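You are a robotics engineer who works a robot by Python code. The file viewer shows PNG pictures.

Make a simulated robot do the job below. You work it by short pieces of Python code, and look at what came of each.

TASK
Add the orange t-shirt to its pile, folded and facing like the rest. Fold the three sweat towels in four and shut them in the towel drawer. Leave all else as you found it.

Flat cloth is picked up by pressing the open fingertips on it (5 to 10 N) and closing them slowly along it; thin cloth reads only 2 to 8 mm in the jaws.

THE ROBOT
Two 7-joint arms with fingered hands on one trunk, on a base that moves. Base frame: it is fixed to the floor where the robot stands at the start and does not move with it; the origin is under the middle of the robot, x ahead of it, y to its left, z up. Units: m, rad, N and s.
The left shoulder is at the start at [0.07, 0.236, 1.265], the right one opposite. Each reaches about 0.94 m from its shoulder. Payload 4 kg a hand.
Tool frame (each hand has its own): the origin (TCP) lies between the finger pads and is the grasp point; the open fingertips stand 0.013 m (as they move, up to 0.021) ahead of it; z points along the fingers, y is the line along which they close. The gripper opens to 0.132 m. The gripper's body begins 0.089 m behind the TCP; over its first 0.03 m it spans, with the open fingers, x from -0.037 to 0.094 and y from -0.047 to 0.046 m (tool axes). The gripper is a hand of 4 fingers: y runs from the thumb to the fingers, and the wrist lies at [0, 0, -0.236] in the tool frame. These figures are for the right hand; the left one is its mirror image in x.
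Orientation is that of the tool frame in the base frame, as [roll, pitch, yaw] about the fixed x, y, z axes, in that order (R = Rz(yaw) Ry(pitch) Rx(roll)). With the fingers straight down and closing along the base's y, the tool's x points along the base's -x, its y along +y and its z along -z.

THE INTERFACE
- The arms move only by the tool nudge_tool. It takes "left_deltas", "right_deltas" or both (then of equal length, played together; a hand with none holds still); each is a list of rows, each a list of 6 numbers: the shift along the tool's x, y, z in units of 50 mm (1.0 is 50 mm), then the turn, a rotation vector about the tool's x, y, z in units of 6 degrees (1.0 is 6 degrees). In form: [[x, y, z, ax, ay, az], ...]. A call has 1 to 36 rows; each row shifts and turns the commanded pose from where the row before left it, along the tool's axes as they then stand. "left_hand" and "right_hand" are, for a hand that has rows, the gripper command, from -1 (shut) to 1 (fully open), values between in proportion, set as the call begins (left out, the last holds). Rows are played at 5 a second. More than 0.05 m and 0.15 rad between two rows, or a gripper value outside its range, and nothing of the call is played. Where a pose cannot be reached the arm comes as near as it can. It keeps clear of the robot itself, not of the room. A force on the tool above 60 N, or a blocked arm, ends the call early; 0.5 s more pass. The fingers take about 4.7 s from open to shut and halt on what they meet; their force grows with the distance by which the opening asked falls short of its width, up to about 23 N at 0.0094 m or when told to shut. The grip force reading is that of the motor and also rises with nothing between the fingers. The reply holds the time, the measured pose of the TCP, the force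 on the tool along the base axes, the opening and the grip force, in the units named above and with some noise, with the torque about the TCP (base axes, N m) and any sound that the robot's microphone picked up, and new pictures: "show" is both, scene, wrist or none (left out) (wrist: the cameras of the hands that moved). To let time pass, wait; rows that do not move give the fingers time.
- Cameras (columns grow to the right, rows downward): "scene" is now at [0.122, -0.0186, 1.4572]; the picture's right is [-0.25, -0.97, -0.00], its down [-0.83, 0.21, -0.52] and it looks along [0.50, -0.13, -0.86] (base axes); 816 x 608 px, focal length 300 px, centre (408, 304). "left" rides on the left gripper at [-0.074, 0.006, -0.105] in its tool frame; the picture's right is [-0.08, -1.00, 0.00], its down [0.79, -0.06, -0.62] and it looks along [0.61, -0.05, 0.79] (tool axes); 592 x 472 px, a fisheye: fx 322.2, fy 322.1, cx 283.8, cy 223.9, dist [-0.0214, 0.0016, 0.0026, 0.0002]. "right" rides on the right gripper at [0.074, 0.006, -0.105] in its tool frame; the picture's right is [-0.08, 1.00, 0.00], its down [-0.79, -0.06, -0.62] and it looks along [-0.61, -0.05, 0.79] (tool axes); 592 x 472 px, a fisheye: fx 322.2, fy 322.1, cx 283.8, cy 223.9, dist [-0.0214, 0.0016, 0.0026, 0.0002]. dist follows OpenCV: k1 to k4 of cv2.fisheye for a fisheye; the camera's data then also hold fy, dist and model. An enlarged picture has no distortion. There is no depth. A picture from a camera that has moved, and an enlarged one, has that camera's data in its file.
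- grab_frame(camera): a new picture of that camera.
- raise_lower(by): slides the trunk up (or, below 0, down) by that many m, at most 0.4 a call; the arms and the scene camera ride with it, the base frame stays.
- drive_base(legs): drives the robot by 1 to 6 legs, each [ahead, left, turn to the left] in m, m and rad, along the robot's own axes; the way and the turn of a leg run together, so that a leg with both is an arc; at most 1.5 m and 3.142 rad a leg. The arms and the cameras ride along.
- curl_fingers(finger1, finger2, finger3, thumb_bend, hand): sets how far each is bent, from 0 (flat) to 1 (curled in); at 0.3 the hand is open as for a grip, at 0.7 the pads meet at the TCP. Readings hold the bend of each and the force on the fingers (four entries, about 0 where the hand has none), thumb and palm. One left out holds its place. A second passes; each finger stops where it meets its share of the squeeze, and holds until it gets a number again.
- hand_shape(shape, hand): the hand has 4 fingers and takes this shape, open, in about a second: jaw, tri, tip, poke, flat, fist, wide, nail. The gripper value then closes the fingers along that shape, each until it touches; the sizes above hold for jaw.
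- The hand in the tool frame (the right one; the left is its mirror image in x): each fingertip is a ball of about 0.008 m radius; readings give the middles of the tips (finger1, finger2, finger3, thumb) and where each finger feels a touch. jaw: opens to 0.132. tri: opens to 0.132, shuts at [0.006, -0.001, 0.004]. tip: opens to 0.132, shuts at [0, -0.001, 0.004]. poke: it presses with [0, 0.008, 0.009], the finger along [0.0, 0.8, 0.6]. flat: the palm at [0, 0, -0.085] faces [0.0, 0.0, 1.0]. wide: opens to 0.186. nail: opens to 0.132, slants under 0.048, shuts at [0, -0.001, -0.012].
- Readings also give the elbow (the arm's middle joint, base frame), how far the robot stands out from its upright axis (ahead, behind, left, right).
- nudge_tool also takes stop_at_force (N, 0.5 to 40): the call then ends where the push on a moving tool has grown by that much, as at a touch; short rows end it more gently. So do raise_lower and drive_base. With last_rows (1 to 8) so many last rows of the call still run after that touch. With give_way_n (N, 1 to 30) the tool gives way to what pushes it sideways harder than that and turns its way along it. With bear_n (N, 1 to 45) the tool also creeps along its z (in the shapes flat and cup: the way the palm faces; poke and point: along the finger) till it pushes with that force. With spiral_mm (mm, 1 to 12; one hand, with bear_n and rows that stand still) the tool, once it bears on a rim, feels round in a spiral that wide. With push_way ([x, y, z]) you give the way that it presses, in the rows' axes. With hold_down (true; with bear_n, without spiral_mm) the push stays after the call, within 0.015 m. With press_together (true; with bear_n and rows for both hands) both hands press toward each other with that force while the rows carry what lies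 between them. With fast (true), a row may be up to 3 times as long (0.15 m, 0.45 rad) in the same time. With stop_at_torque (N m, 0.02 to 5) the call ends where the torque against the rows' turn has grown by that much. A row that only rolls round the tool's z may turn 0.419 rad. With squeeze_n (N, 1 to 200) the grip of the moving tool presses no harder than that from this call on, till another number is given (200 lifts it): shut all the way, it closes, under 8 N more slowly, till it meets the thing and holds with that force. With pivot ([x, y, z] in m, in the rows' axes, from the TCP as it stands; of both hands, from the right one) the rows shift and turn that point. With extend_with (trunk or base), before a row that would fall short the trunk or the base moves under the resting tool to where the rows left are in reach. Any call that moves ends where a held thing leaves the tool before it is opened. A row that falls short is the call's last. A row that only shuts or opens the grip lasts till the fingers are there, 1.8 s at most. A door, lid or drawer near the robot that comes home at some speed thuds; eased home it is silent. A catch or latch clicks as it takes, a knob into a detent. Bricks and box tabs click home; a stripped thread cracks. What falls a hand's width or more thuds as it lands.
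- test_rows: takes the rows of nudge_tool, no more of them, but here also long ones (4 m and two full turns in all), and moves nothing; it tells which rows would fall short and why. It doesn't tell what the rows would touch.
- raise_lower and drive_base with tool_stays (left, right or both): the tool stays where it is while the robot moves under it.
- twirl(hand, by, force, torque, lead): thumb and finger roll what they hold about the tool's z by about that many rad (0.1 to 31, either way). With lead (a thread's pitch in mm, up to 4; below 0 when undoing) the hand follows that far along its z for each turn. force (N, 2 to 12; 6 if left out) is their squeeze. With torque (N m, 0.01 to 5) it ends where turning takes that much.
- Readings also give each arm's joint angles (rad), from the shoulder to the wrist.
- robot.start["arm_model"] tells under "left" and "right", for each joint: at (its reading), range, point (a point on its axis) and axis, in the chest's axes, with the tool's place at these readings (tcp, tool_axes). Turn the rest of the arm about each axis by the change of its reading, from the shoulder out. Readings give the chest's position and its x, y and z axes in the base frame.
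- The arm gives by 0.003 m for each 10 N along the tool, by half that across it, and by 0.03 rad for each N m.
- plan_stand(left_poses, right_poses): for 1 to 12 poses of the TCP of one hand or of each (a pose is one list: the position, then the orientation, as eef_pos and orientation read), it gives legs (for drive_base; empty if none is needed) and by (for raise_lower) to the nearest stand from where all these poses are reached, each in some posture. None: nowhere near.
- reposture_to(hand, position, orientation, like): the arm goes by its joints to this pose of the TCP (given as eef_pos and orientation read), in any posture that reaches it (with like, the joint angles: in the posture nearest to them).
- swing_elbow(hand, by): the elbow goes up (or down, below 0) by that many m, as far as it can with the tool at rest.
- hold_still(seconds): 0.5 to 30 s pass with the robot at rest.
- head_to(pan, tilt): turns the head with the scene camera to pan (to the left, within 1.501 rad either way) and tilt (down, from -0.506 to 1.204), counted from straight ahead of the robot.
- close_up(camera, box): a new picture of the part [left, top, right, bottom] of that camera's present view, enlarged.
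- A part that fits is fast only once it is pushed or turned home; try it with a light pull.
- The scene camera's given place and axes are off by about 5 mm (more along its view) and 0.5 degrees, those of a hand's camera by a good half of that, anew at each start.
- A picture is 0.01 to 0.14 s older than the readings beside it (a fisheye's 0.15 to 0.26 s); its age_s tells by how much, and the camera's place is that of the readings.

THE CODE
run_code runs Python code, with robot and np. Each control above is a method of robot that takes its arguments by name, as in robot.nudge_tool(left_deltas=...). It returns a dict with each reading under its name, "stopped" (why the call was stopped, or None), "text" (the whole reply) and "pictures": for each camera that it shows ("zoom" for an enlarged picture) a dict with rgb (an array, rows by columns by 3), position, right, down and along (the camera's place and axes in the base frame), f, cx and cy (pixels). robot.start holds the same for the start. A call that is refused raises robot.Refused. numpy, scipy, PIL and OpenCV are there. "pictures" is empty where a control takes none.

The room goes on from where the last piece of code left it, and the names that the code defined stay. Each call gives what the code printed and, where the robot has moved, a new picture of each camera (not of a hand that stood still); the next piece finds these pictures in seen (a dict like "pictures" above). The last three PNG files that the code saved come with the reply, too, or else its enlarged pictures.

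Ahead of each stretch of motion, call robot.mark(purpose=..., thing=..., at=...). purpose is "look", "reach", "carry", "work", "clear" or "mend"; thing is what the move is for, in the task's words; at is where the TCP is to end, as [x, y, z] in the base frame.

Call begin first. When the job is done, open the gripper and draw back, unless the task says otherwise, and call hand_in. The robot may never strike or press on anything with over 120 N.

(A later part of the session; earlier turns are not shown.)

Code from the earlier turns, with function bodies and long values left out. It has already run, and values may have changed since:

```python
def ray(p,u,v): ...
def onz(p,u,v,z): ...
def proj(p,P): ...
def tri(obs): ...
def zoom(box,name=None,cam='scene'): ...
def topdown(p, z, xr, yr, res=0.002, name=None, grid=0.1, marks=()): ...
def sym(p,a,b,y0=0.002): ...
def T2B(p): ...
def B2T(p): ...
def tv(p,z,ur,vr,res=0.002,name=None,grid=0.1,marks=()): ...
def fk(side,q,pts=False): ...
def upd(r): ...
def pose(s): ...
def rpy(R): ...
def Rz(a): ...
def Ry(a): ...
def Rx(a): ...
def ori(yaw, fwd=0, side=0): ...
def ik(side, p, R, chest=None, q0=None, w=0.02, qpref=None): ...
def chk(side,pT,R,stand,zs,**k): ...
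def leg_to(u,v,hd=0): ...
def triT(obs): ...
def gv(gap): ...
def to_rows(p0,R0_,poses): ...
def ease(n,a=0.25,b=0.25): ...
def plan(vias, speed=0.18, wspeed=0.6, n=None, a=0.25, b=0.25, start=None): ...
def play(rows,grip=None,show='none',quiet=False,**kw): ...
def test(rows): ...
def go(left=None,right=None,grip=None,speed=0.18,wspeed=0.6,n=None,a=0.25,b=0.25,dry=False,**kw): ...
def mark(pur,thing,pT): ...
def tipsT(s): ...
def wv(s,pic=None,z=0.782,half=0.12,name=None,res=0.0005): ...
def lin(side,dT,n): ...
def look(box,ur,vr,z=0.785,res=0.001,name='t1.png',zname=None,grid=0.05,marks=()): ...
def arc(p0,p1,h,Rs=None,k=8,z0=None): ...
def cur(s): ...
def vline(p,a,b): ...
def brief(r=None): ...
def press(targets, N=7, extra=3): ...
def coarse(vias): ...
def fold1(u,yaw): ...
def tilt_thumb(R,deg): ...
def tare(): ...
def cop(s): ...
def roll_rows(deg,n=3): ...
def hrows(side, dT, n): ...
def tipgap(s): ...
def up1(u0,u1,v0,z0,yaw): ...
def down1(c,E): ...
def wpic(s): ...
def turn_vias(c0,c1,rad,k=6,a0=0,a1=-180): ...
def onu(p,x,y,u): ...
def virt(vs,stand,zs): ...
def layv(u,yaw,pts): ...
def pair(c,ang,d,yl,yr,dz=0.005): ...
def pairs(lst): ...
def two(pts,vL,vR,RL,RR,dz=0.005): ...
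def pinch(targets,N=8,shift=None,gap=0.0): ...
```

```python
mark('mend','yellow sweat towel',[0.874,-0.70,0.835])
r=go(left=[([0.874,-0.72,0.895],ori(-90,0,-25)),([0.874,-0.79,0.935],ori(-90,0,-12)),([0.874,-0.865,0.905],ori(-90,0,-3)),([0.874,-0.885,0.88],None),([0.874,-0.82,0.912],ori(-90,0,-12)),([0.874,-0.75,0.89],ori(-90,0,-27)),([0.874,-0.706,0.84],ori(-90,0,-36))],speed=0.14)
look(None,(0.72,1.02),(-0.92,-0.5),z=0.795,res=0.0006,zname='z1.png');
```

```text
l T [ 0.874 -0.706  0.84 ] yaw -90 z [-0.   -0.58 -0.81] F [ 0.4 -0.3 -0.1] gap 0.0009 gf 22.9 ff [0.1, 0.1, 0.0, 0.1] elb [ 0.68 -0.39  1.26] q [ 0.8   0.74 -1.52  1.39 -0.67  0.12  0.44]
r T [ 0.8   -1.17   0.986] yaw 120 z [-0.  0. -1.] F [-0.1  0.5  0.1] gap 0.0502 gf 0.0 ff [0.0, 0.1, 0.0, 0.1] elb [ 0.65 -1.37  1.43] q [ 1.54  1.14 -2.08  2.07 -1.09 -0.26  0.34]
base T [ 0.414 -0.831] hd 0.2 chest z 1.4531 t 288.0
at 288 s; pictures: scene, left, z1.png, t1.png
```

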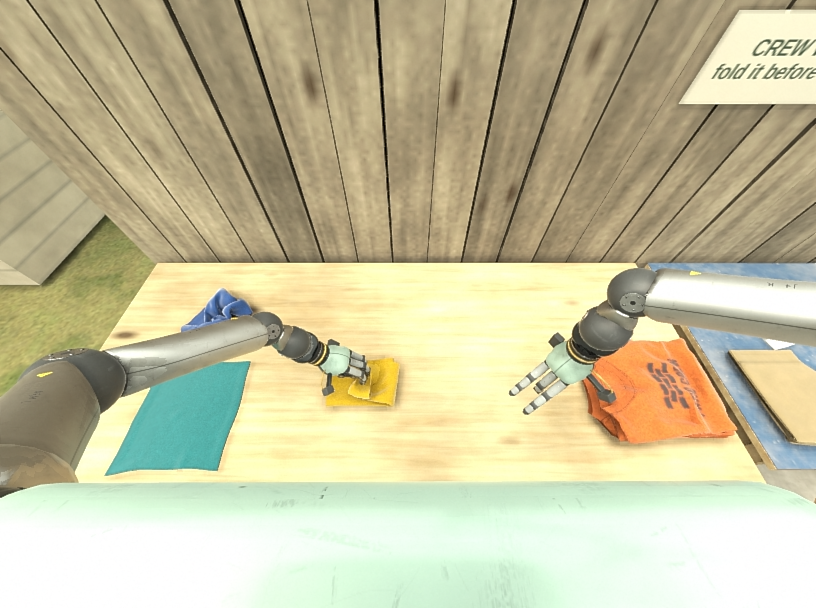

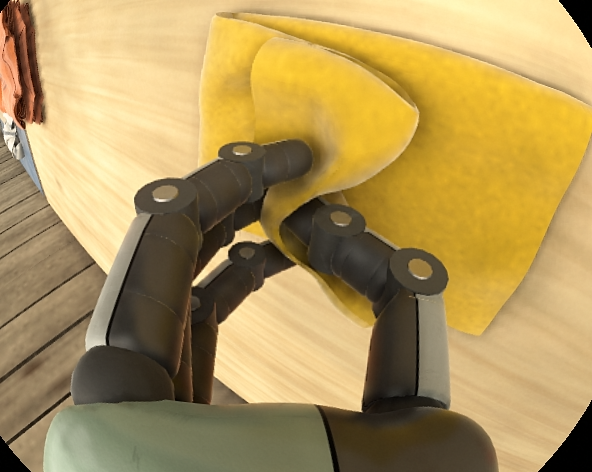

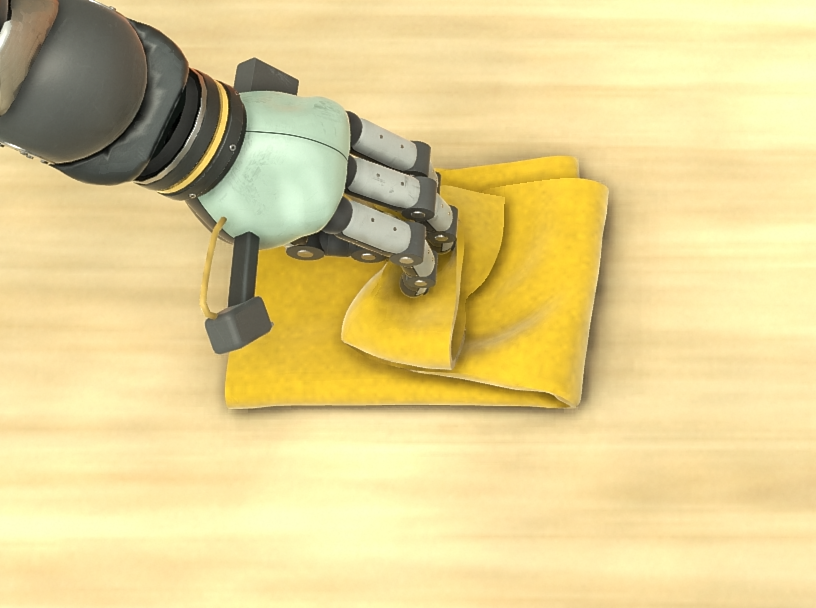

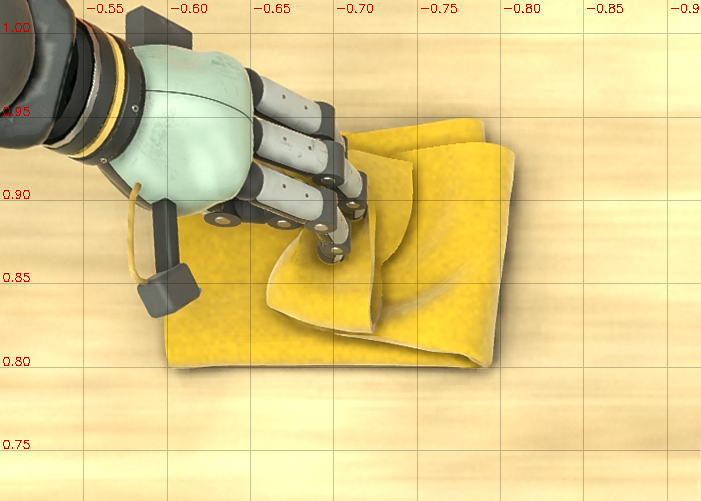

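```python
mark('clear','yellow sweat towel',[0.874,-0.58,0.90])
r=go(left=[([0.874,-0.70,0.84],ori(-90,0,-24))],n=11,grip={'left':0.07})
look(None,(0.72,1.02),(-0.92,-0.5),z=0.8,res=0.0006,zname='z1.png');
```

```text
l T [ 0.873 -0.7    0.84 ] yaw -90 z [-0.   -0.41 -0.91] F [ 0.3 -0.4  0. ] gap 0.0697 gf 0.1 ff [0.0, 0.0, 0.0, 0.1] elb [ 0.7  -0.4   1.27] q [ 0.86  0.71 -1.55  1.46 -0.78 -0.11  0.55]
r T [ 0.8   -1.17   0.986] yaw 120 z [-0.  0. -1.] F [-0.   0.4 -0.1] gap 0.0502 gf 0.1 ff [0.1, 0.0, 0.0, 0.0] elb [ 0.65 -1.37  1.43] q [ 1.54  1.14 -2.08  2.07 -1.09 -0.26  0.34]
base T [ 0.414 -0.831] hd 0.2 chest z 1.4531 t 290.4
at 290 s; pictures: scene, left, z1.png, t1.png
```

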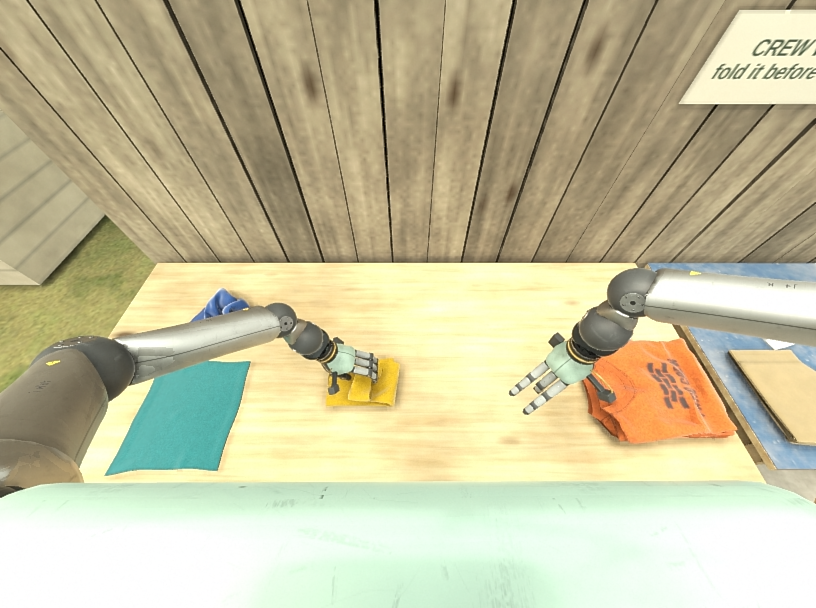

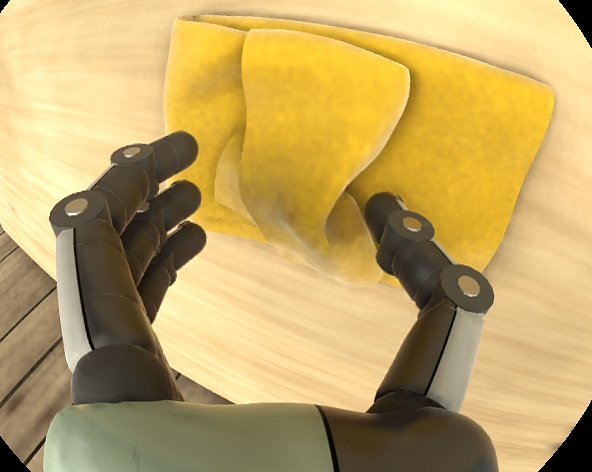

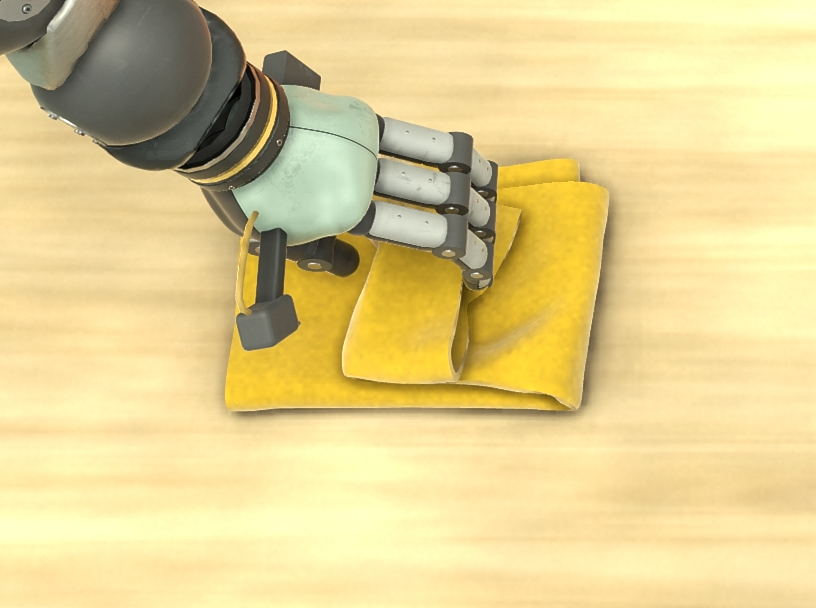

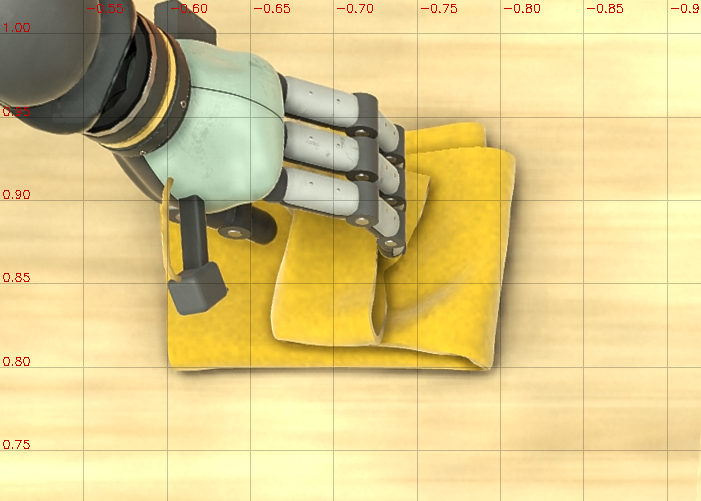

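```python
mark('work','yellow sweat towel',[0.885,-0.55,0.84])
r=go(left=[([0.882,-0.715,0.85],ori(-90,0,-5)),([0.885,-0.718,0.822],ori(-90,0,10))],n=8,grip={'left':0.10})
r=go(left=[([0.885,-0.68,0.822],None),([0.885,-0.635,0.828],None)],speed=0.06)
look(None,(0.72,1.02),(-0.92,-0.5),z=0.8,res=0.0006,zname='z1.png');
```

```text
l T [ 0.886 -0.718  0.823] yaw -90 z [-0.01  0.18 -0.98] F [ 0.5 -0.6  0.4] gap 0.099 gf 0.1 ff [0.0, 0.1, 0.0, 0.0] elb [ 0.77 -0.54  1.26] q [ 0.98  0.24 -1.68  1.17 -1.24 -0.53  0.93]
r T [ 0.8   -1.17   0.986] yaw 120 z [-0.  0. -1.] F [-0.1  0.5  0. ] gap 0.0502 gf 0.1 ff [0.0, 0.1, 0.1, 0.1] elb [ 0.65 -1.37  1.43] q [ 1.54  1.14 -2.08  2.07 -1.09 -0.27  0.35]
base T [ 0.414 -0.831] hd 0.2 chest z 1.4532 t 292.4
l T [ 0.885 -0.636  0.828] yaw -90 z [-0.01  0.17 -0.98] F [ 0.7 -0.6  0.2] gap 0.0992 gf 0.1 ff [0.0, 0.0, 0.0, 0.1] elb [ 0.76 -0.47  1.27] q [ 1.    0.45 -1.7   1.31 -1.19 -0.51  0.86]
r T [ 0.8   -1.17   0.986] yaw 120 z [-0.  0. -1.] F [-0.1  0.5  0.1] gap 0.0502 gf 0.1 ff [0.1, 0.0, 0.1, 0.0] elb [ 0.65 -1.37  1.43] q [ 1.54  1.14 -2.08  2.07 -1.09 -0.26  0.34]
base T [ 0.414 -0.831] hd 0.2 chest z 1.4533 t 294.8
at 296 s; pictures: scene, left, z1.png, t1.png
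```

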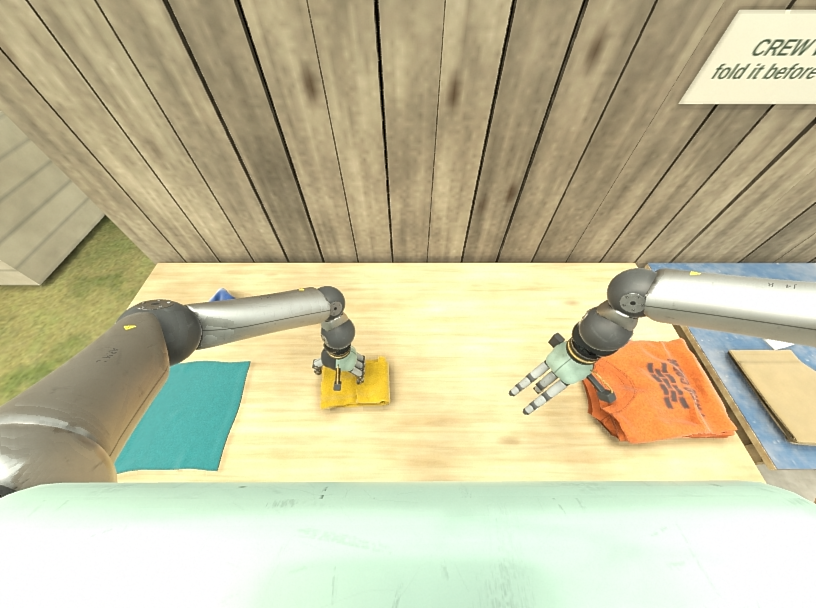

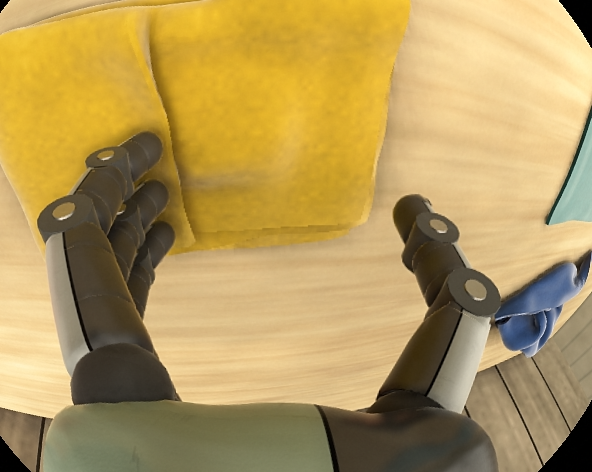

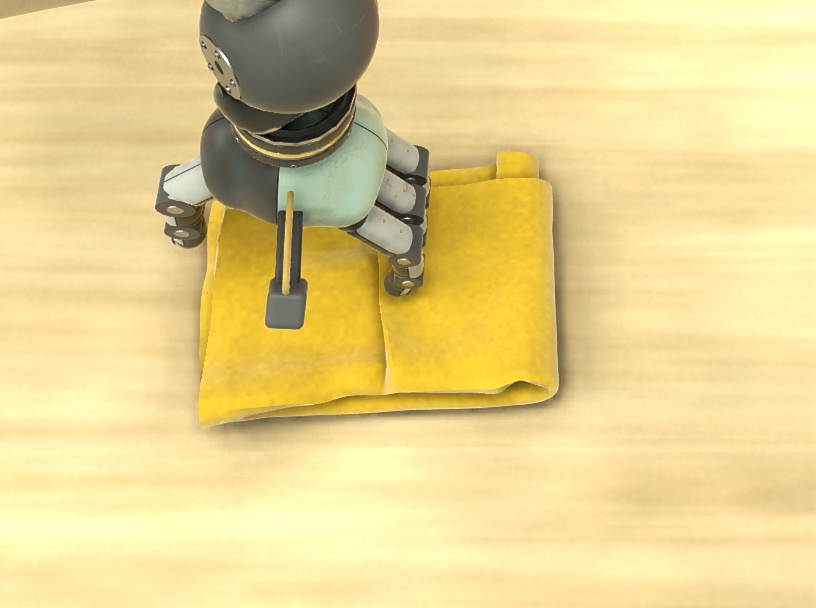

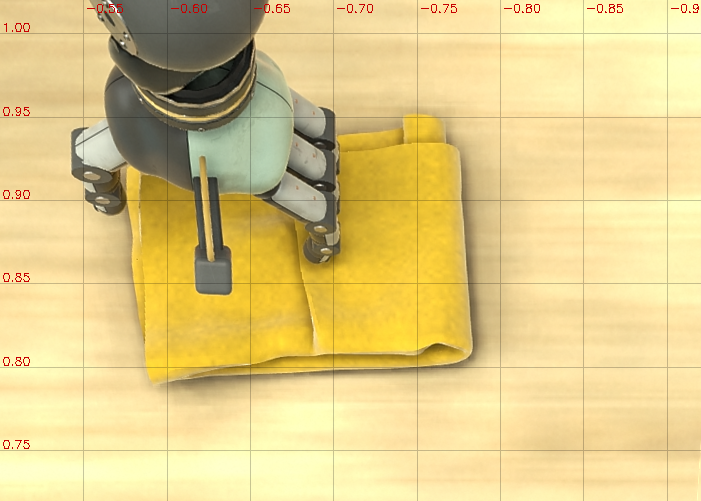

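```python
mark('clear','yellow sweat towel',[0.88,-0.55,0.93])
r=go(left=[([0.885,-0.645,0.85],None),([0.885,-0.60,0.90],ori(-90,0,0)),([0.87,-0.50,0.93],None)],speed=0.14,grip={'left':0.06})
look(None,(0.72,1.02),(-0.88,-0.5),z=0.8,res=0.0005,zname='z1.png');
zoom([20,60,300,330],'z2.png','left');
```

```text
l T [ 0.87  -0.498  0.93 ] yaw -90 z [ 0.01  0.   -1.  ] F [ 0.4 -0.5  0.2] gap 0.0596 gf 0.0 ff [0.0, 0.0, 0.1, 0.0] elb [ 0.67 -0.32  1.35] q [ 1.09  1.   -1.58  1.71 -1.18 -0.31  0.64]
r T [ 0.8   -1.169  0.986] yaw 120 z [ 0. -0. -1.] F [-0.1  0.6  0. ] gap 0.0502 gf 0.0 ff [0.0, 0.0, 0.0, 0.0] elb [ 0.65 -1.37  1.43] q [ 1.54  1.14 -2.08  2.07 -1.09 -0.26  0.34]
base T [ 0.414 -0.831] hd 0.2 chest z 1.4531 t 298.2
at 298 s; pictures: scene, left, z1.png, t1.png, z2.png
```

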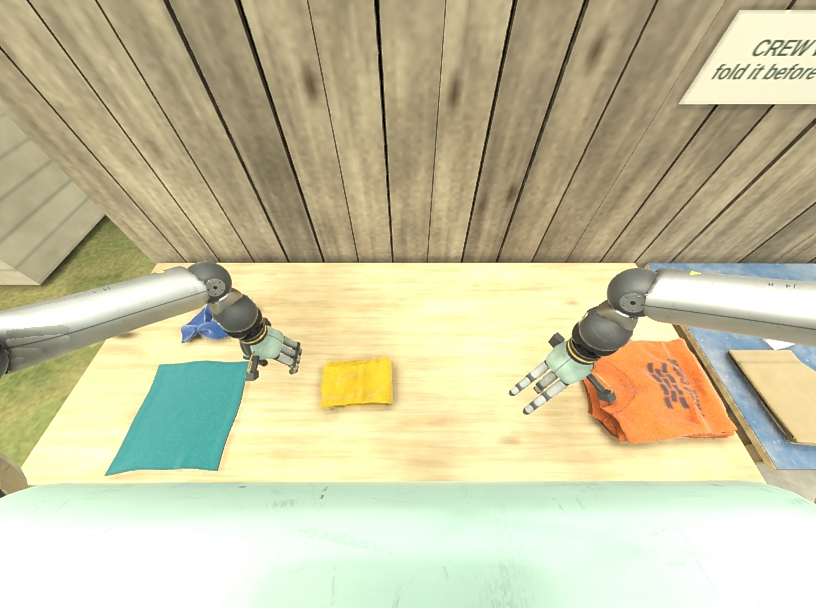

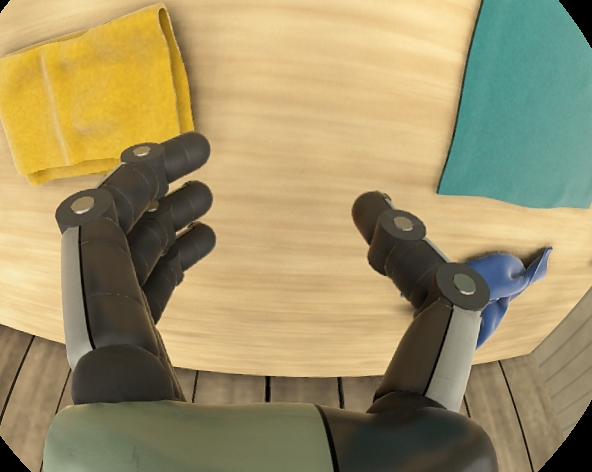

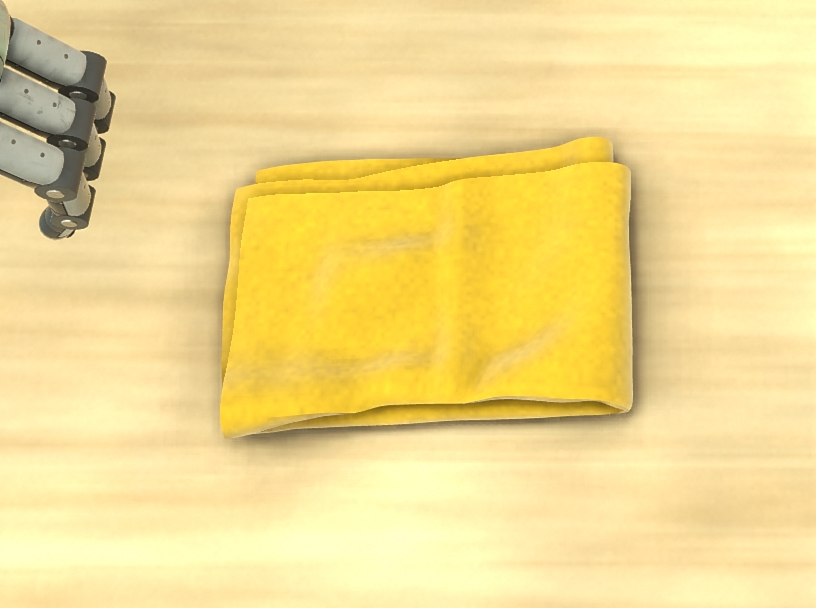

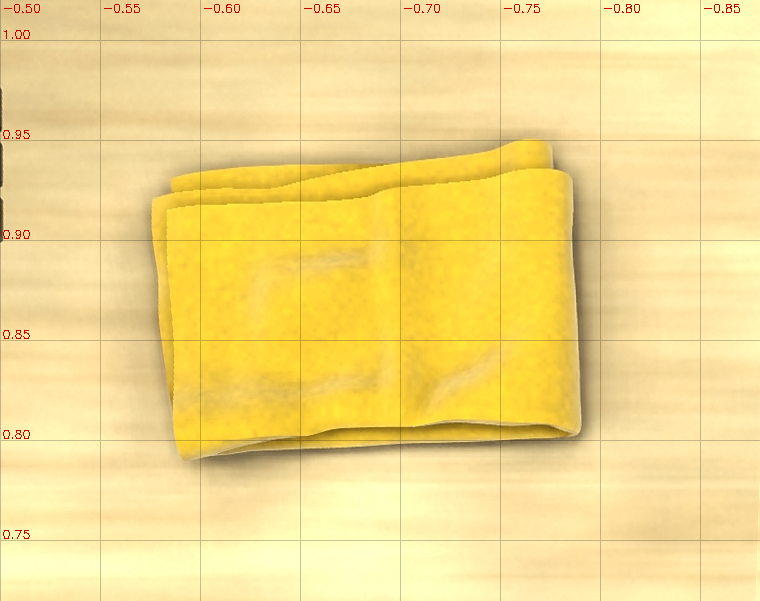

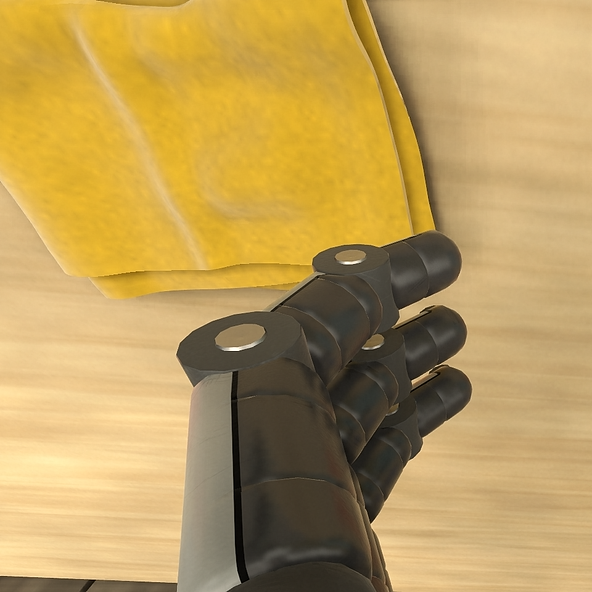

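```python
Zb0=zoom([165,275,275,355])
mark('reach','teal sweat towel',[0.915,-0.08,0.80])
r=robot.drive_base(legs=[leg_to(0.37,-0.205,0)]); brief(r)
brief(robot.raise_lower(by=-0.07))
p,Zt1=look(None,(0.58,1.35),(-0.45,0.05),z=0.786,res=0.001,zname='z1.png')
Zb1=zoom([355,255,455,330],'z2.png')
```

```text
l T [0.827 0.13  0.93 ] yaw -90 z [ 0.01  0.   -1.  ] F [ 0.3 -0.5  0.1] gap 0.0596 gf 0.1 ff [0.0, 0.0, 0.0, 0.1] elb [0.63 0.31 1.35] q [ 1.09  1.   -1.58  1.71 -1.18 -0.31  0.64]
r T [ 0.758 -0.541  0.986] yaw 120 z [ 0. -0. -1.] F [0.2 0.6 0.3] gap 0.0502 gf 0.0 ff [0.1, 0.0, 0.1, 0.1] elb [ 0.61 -0.75  1.43] q [ 1.54  1.14 -2.08  2.07 -1.09 -0.26  0.34]
base T [ 0.371 -0.207] hd -0.1 chest z 1.4532 t 302.3
l T [0.827 0.129 0.86 ] yaw -90 z [ 0.01  0.   -1.  ] F [ 0.3 -0.5  0. ] gap 0.0596 gf 0.0 ff [0.0, 0.0, 0.0, 0.1] elb [0.63 0.31 1.28] q [ 1.09  1.   -1.59  1.71 -1.17 -0.31  0.65]
r T [ 0.757 -0.542  0.916] yaw 120 z [ 0. -0. -1.] F [0.1 0.5 0.5] gap 0.0502 gf 0.1 ff [0.1, 0.0, 0.1, 0.0] elb [ 0.61 -0.75  1.36] q [ 1.54  1.15 -2.08  2.07 -1.09 -0.26  0.34]
base T [ 0.371 -0.207] hd -0.2 chest z 1.3832 t 303.7
at 304 s; pictures: scene, right, left, z1.png, t1.png, z2.png
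```

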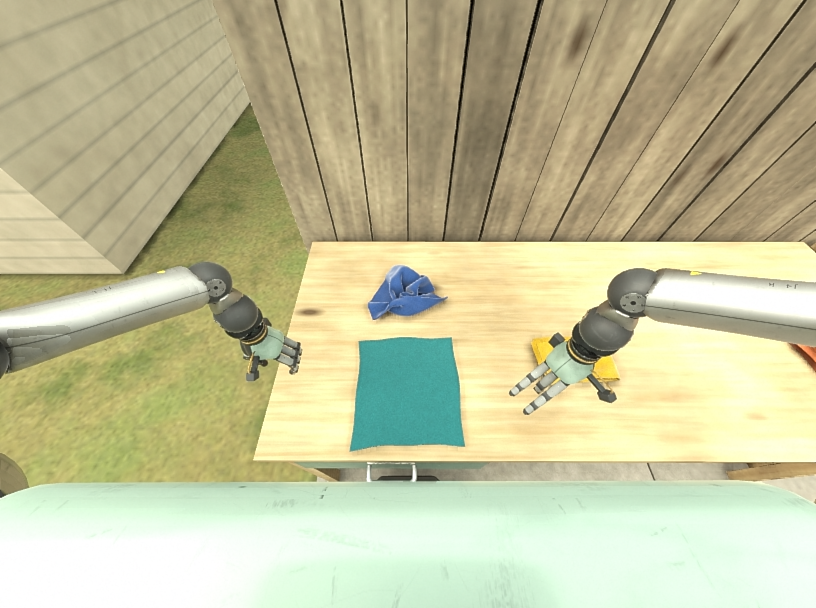

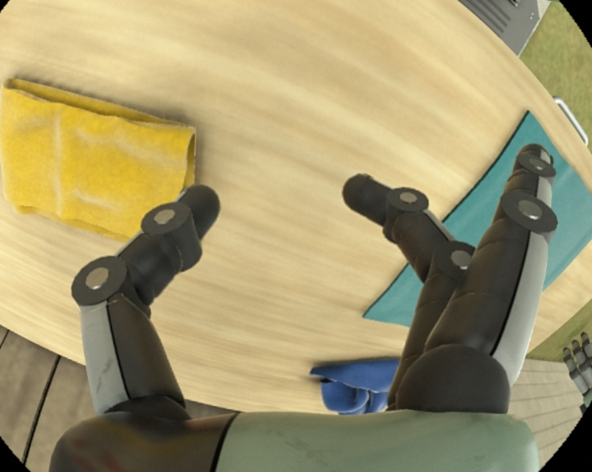

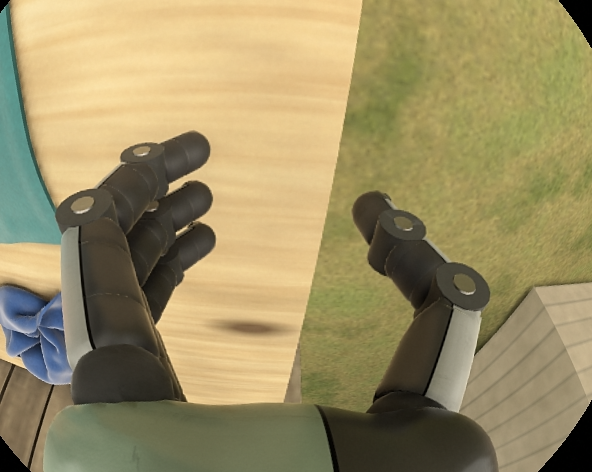

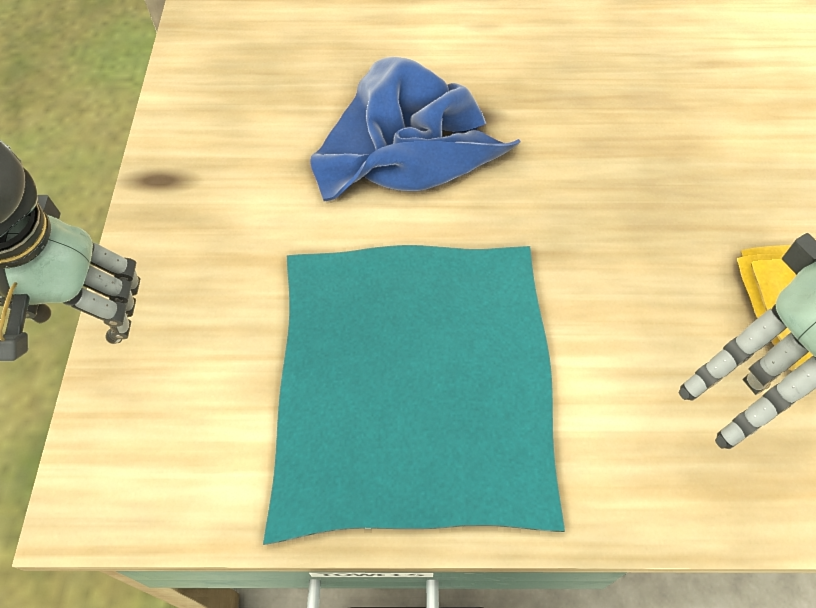

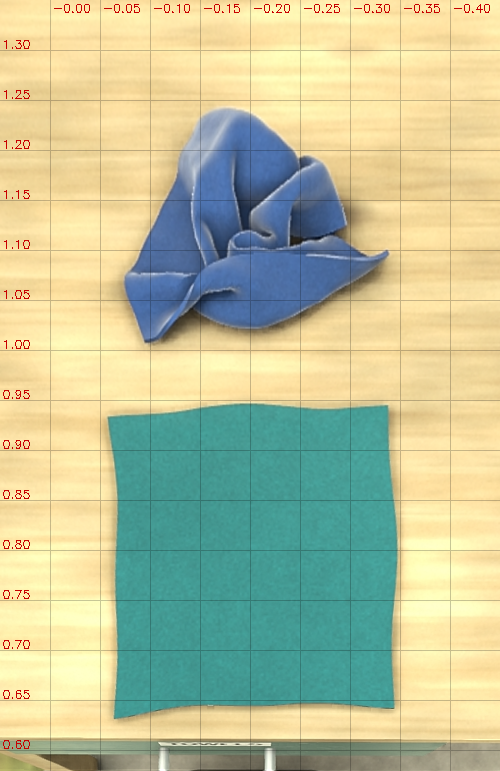

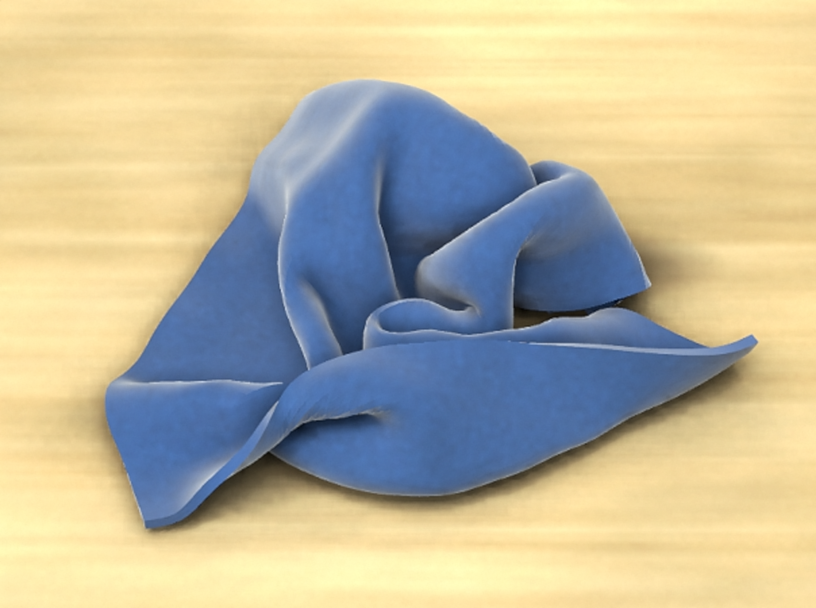

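```python
upd(robot.hand_shape(shape='tip',hand='left'))
V={'left':[([0.875,0.0,0.87],ori(-145)),([0.901,-0.078,0.825],tilt_thumb(ori(-180),0.5))],
   'right':[([0.85,-0.41,0.885],ori(157)),([0.916,-0.326,0.83],tilt_thumb(ori(180),0.5))]}
rows,_=plan(V,n=18)
t_=test(rows)
if 'every row is in reach' in t_['text']:
    r=play(rows,grip={'left':0.034,'right':0.034})
    wv('left',wpic('left'),z=0.783,half=0.07);wv('right',wpic('right'),z=0.789,half=0.07)
```

```text
TEST 18 rows: every row is in reach
left fingertips at the last pose, as now bent (base frame): [[0.802, 0.049, 0.834], [0.831, 0.029, 0.819], [0.809, 0.003, 0.833], [0.975, 0.048, 0.819]]
right fingertips at the last pose, as now bent (base frame): [[0.852, -0.241, 0.843], [0.918, -0.21, 0.825], [0.848, -0.195, 0.842], [0.986, -0.201, 0.826]]
l T [ 0.902 -0.078  0.824] yaw 180 z [-0.01  0.   -1.  ] F [ 0.5 -0.4  0.4] gap 0.0334 gf 0.1 ff [0.1, 0.0, 0.0, 0.0] elb [0.75 0.13 1.26] q [ 1.21  0.38 -1.78  1.3  -1.15 -0.22 -0.67]
r T [ 0.916 -0.325  0.83 ] yaw -180 z [-0.01 -0.   -1.  ] F [-0.1  0.5  0.2] gap 0.0334 gf 0.0 ff [0.1, 0.1, 0.0, 0.1] elb [ 0.77 -0.51  1.31] q [ 1.39  0.28 -2.1   1.29 -0.97 -0.01 -0.52]
base T [ 0.371 -0.207] hd -0.2 chest z 1.3836 t 308.7
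at 309 s; pictures: scene, right, left, left_td.png, right_td.png
```

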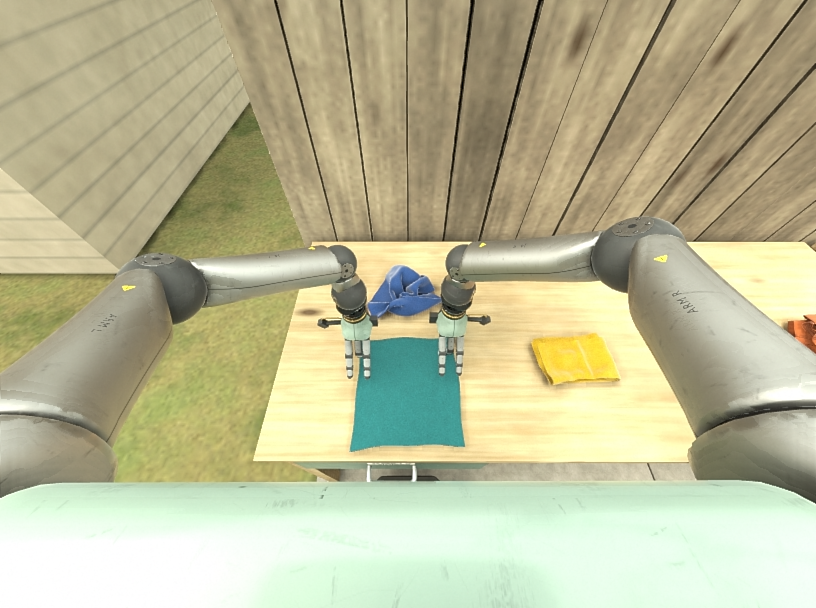

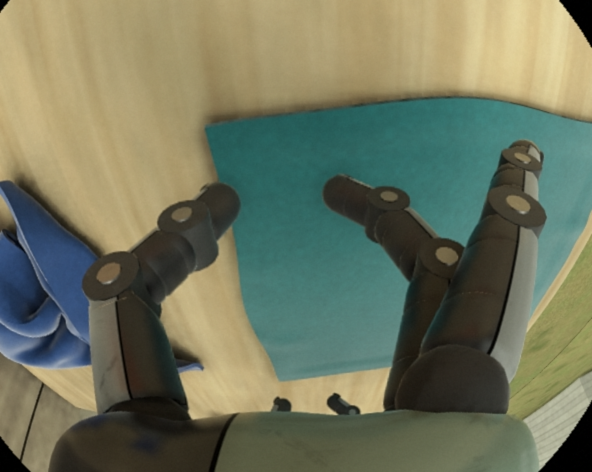

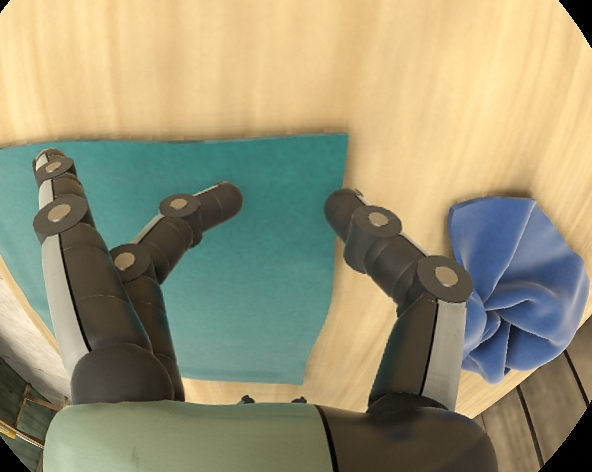

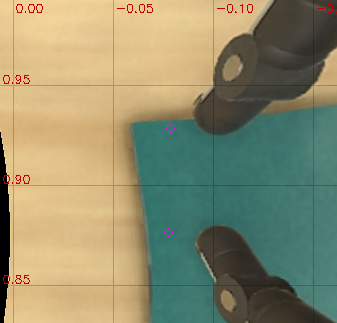

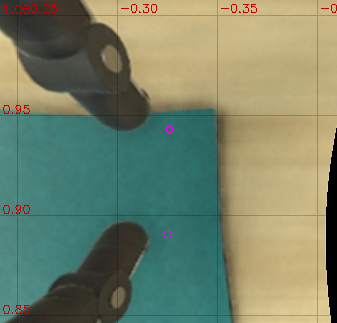

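```python
ZbL=zoom([430,180,591,400],None,'left'); ZbR=zoom([0,160,220,400],None,'right')
pinch({'left':[0.898,-0.081,0.801],'right':[0.918,-0.331,0.807]},shift={'left':[-0.008,0,0],'right':[-0.008,0,0]})
zoom([180,100,400,290],'z1.png','left');zoom([170,100,390,290],'z2.png','right');
```

```text
l T [ 0.898 -0.081  0.794] yaw 180 z [-0.01  0.   -1.  ] F [0.1 0.9 9.1] gap 0.0343 gf 0.0 ff [0.0, 0.0, 0.0, 0.0] elb [0.75 0.12 1.24] q [ 1.16  0.34 -1.81  1.21 -1.09 -0.23 -0.71]
r T [ 0.919 -0.332  0.801] yaw -180 z [-0. -0. -1.] F [-0.6 -0.7  6.9] gap 0.0352 gf 0.0 ff [0.1, 0.1, 0.0, 0.1] elb [ 0.77 -0.5   1.29] q [ 1.33  0.26 -2.12  1.19 -0.92 -0.   -0.57]
base T [ 0.371 -0.207] hd -0.2 chest z 1.3837 t 312.2
cop {'left': array([-1.000e-03,  3.000e-03,  8.694e+00]), 'right': array([-3.000e-03, -1.200e-02,  6.696e+00])}
l T [ 0.89  -0.082  0.793] yaw 180 z [-0.01  0.   -1.  ] F [ 1.7 -1.   7. ] gap 0.0081 gf 23.1 ff [0.0, 0.0, 0.0, 0.1] elb [0.75 0.12 1.24] q [ 1.16  0.36 -1.81  1.25 -1.09 -0.25 -0.7 ]
r T [ 0.911 -0.33   0.801] yaw -180 z [-0.01 -0.   -1.  ] F [0.9 0.3 8.8] gap 0.0007 gf 23.2 ff [0.1, 0.1, 0.0, 0.0] elb [ 0.77 -0.51  1.29] q [ 1.33  0.27 -2.12  1.23 -0.92 -0.02 -0.56]
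base T [ 0.371 -0.207] hd -0.2 chest z 1.3835 t 315.1
{'left': 0.0172, 'right': 0.0172}
at 315 s; pictures: scene, right, left, z1.png, z2.png
```

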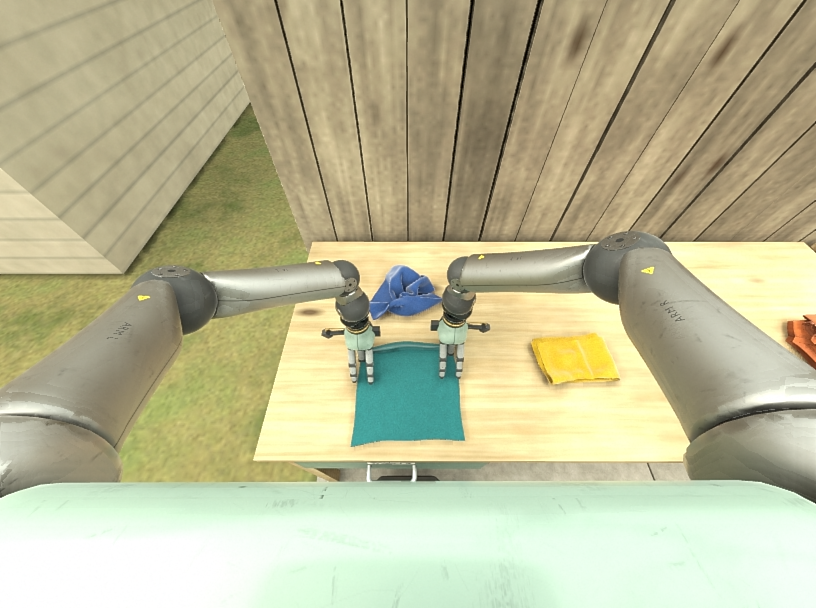

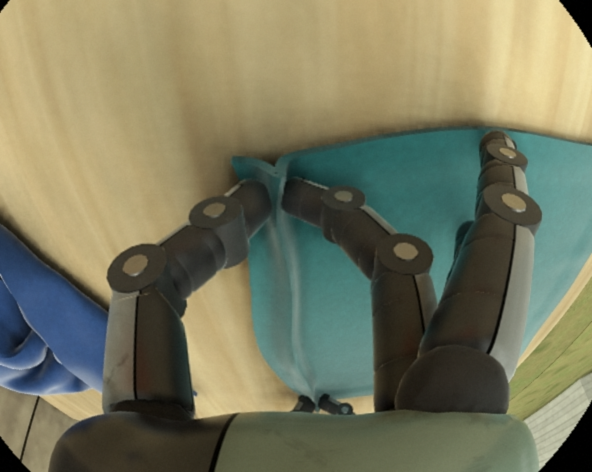

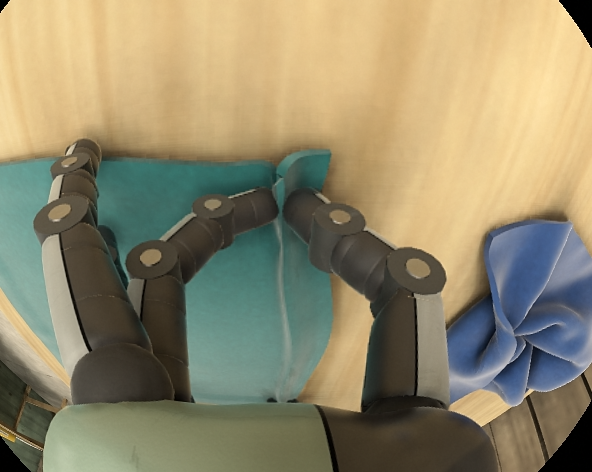

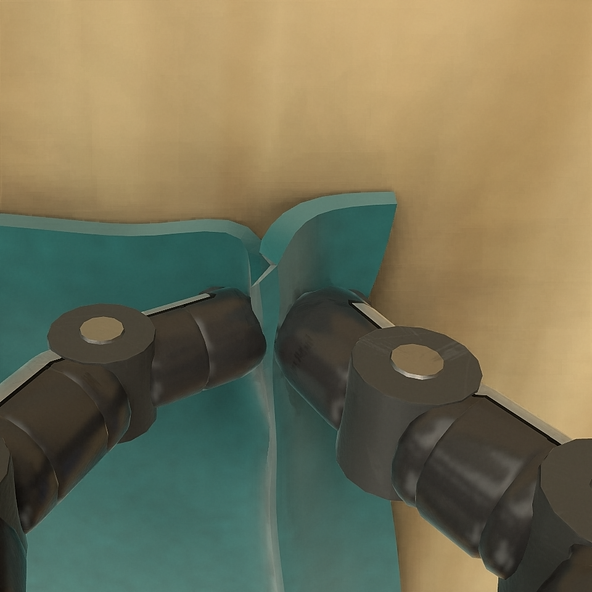

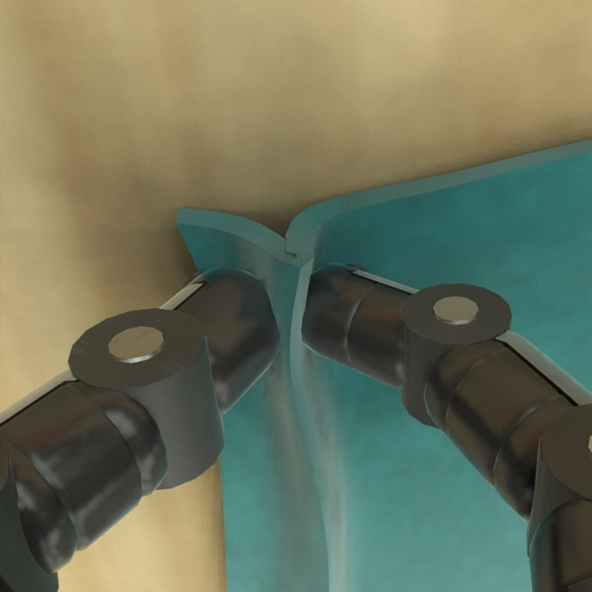

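```python
EL=[0.728,-0.086,0.815];ER=[0.744,-0.334,0.821]
mark('work','teal sweat towel',EL)
rows,_=plan({'left':arc(cur('left'),EL,0.068),'right':arc(cur('right'),ER,0.068)},speed=0.1)
t_=test(rows)
if 'every row is in reach' in t_['text']:
    r=play(rows); print(tipgap('left'),tipgap('right'))
    look(None,(0.58,0.92),(-0.42,0.02),z=0.788,res=0.0006,zname='z1.png')
```

```text
TEST 15 rows: every row is in reach
left fingertips at the last pose, as now bent (base frame): [[0.649, 0.02, 0.81], [0.724, 0.007, 0.809], [0.648, -0.026, 0.812], [0.742, 0.009, 0.81]]
right fingertips at the last pose, as now bent (base frame): [[0.698, -0.271, 0.819], [0.774, -0.238, 0.813], [0.692, -0.225, 0.819], [0.792, -0.235, 0.815]]
l T [ 0.727 -0.086  0.812] yaw 180 z [-0.01  0.   -1.  ] F [ 0.4 -1.1  0.3] gap 0.0081 gf 22.5 ff [0.0, 0.0, 0.0, 0.1] elb [0.72 0.18 1.24] q [ 1.12  0.52 -1.9   1.85 -1.13 -0.52 -0.29]
r T [ 0.743 -0.335  0.818] yaw 180 z [-0.01  0.   -1.  ] F [-0.1  0.9  0.5] gap 0.0004 gf 23.4 ff [0.0, 0.1, 0.0, 0.0] elb [ 0.75 -0.57  1.29] q [ 1.32  0.47 -2.13  1.86 -0.97 -0.39 -0.24]
base T [ 0.371 -0.207] hd -0.2 chest z 1.3828 t 318.7
0.0172 0.0172
at 319 s; pictures: scene, right, left, z1.png, t1.png
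```

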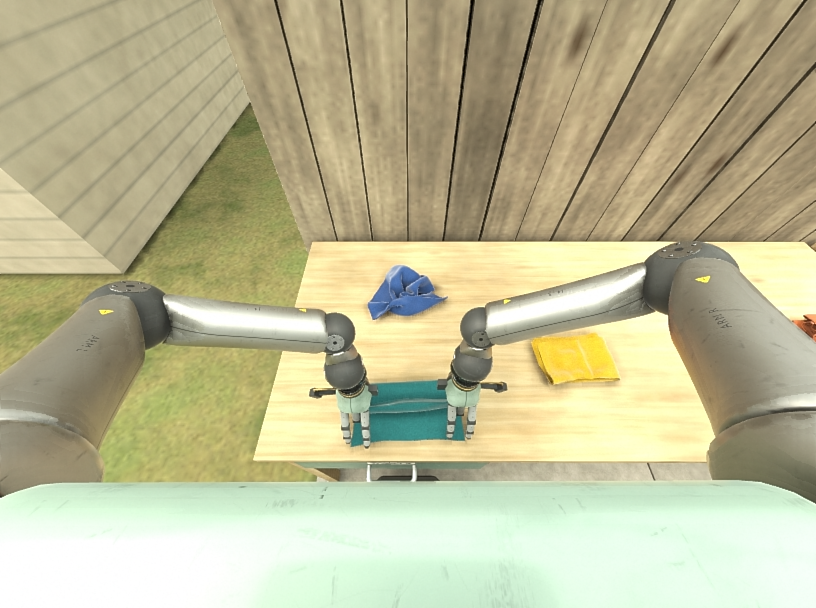

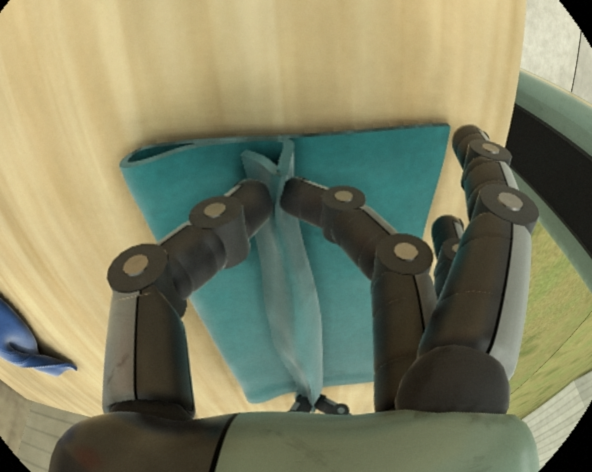

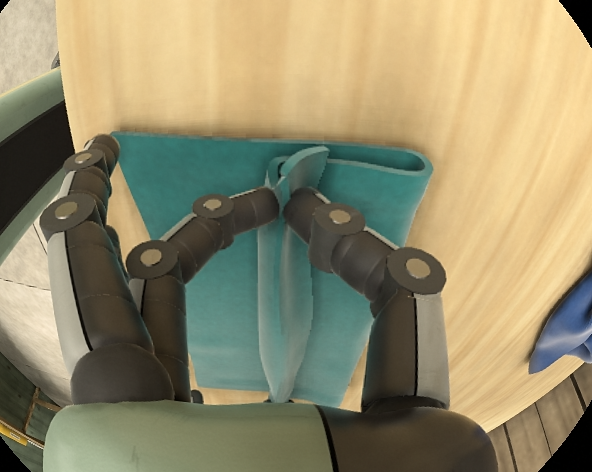

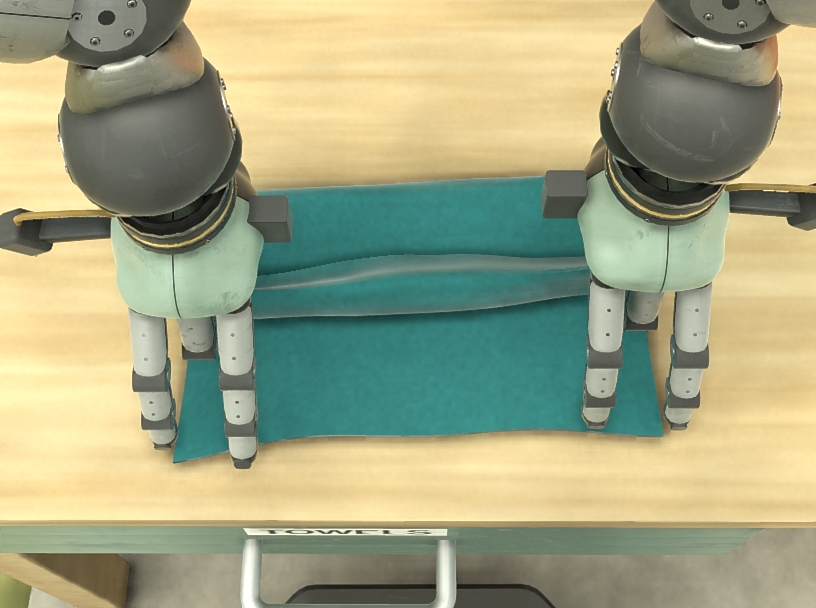

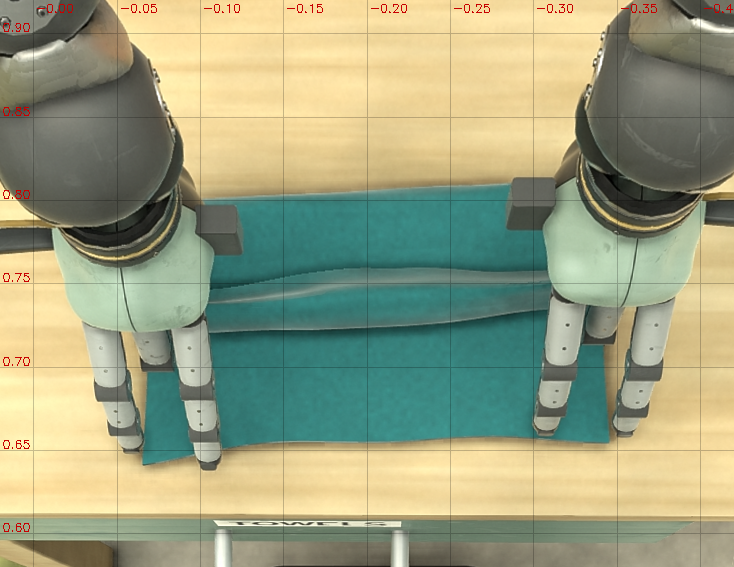

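```python
r=go(left=[([0.716,-0.086,0.811],None)],right=[([0.731,-0.335,0.817],None)],n=2,quiet=True)
mark('clear','teal sweat towel',[0.68,-0.03,0.89])
r=play({'left':lin('left',[-0.028,0,0.003],9),'right':lin('right',[-0.028,0,0.003],9)},grip={'left':0.056,'right':0.056},quiet=True)
r=go(left=[([0.665,-0.082,0.825],None),([0.665,-0.04,0.86],ori(-170)),([0.69,0.02,0.89],ori(-150))],right=[([0.68,-0.339,0.831],None),([0.68,-0.38,0.865],ori(170)),([0.70,-0.44,0.895],ori(150))],speed=0.14)
look(None,(0.58,0.92),(-0.42,0.02),z=0.788,res=0.0006,zname='z1.png');
```

```text
l T [0.689 0.02  0.89 ] yaw -150 z [ 0. -0. -1.] F [ 0.4 -0.8  0.1] gap 0.057 gf 0.1 ff [0.0, 0.0, 0.0, 0.0] elb [0.66 0.29 1.29] q [ 1.2   0.93 -1.85  2.23 -1.23 -0.52  0.2 ]
r T [ 0.7   -0.439  0.896] yaw 150 z [ 0.  0. -1.] F [0.1 0.7 0. ] gap 0.0568 gf 0.0 ff [0.0, 0.0, 0.0, 0.0] elb [ 0.68 -0.69  1.34] q [ 1.45  0.89 -2.13  2.23 -1.06 -0.45  0.2 ]
base T [ 0.371 -0.207] hd -0.2 chest z 1.3837 t 323.9
at 324 s; pictures: scene, right, left, z1.png, t1.png
```

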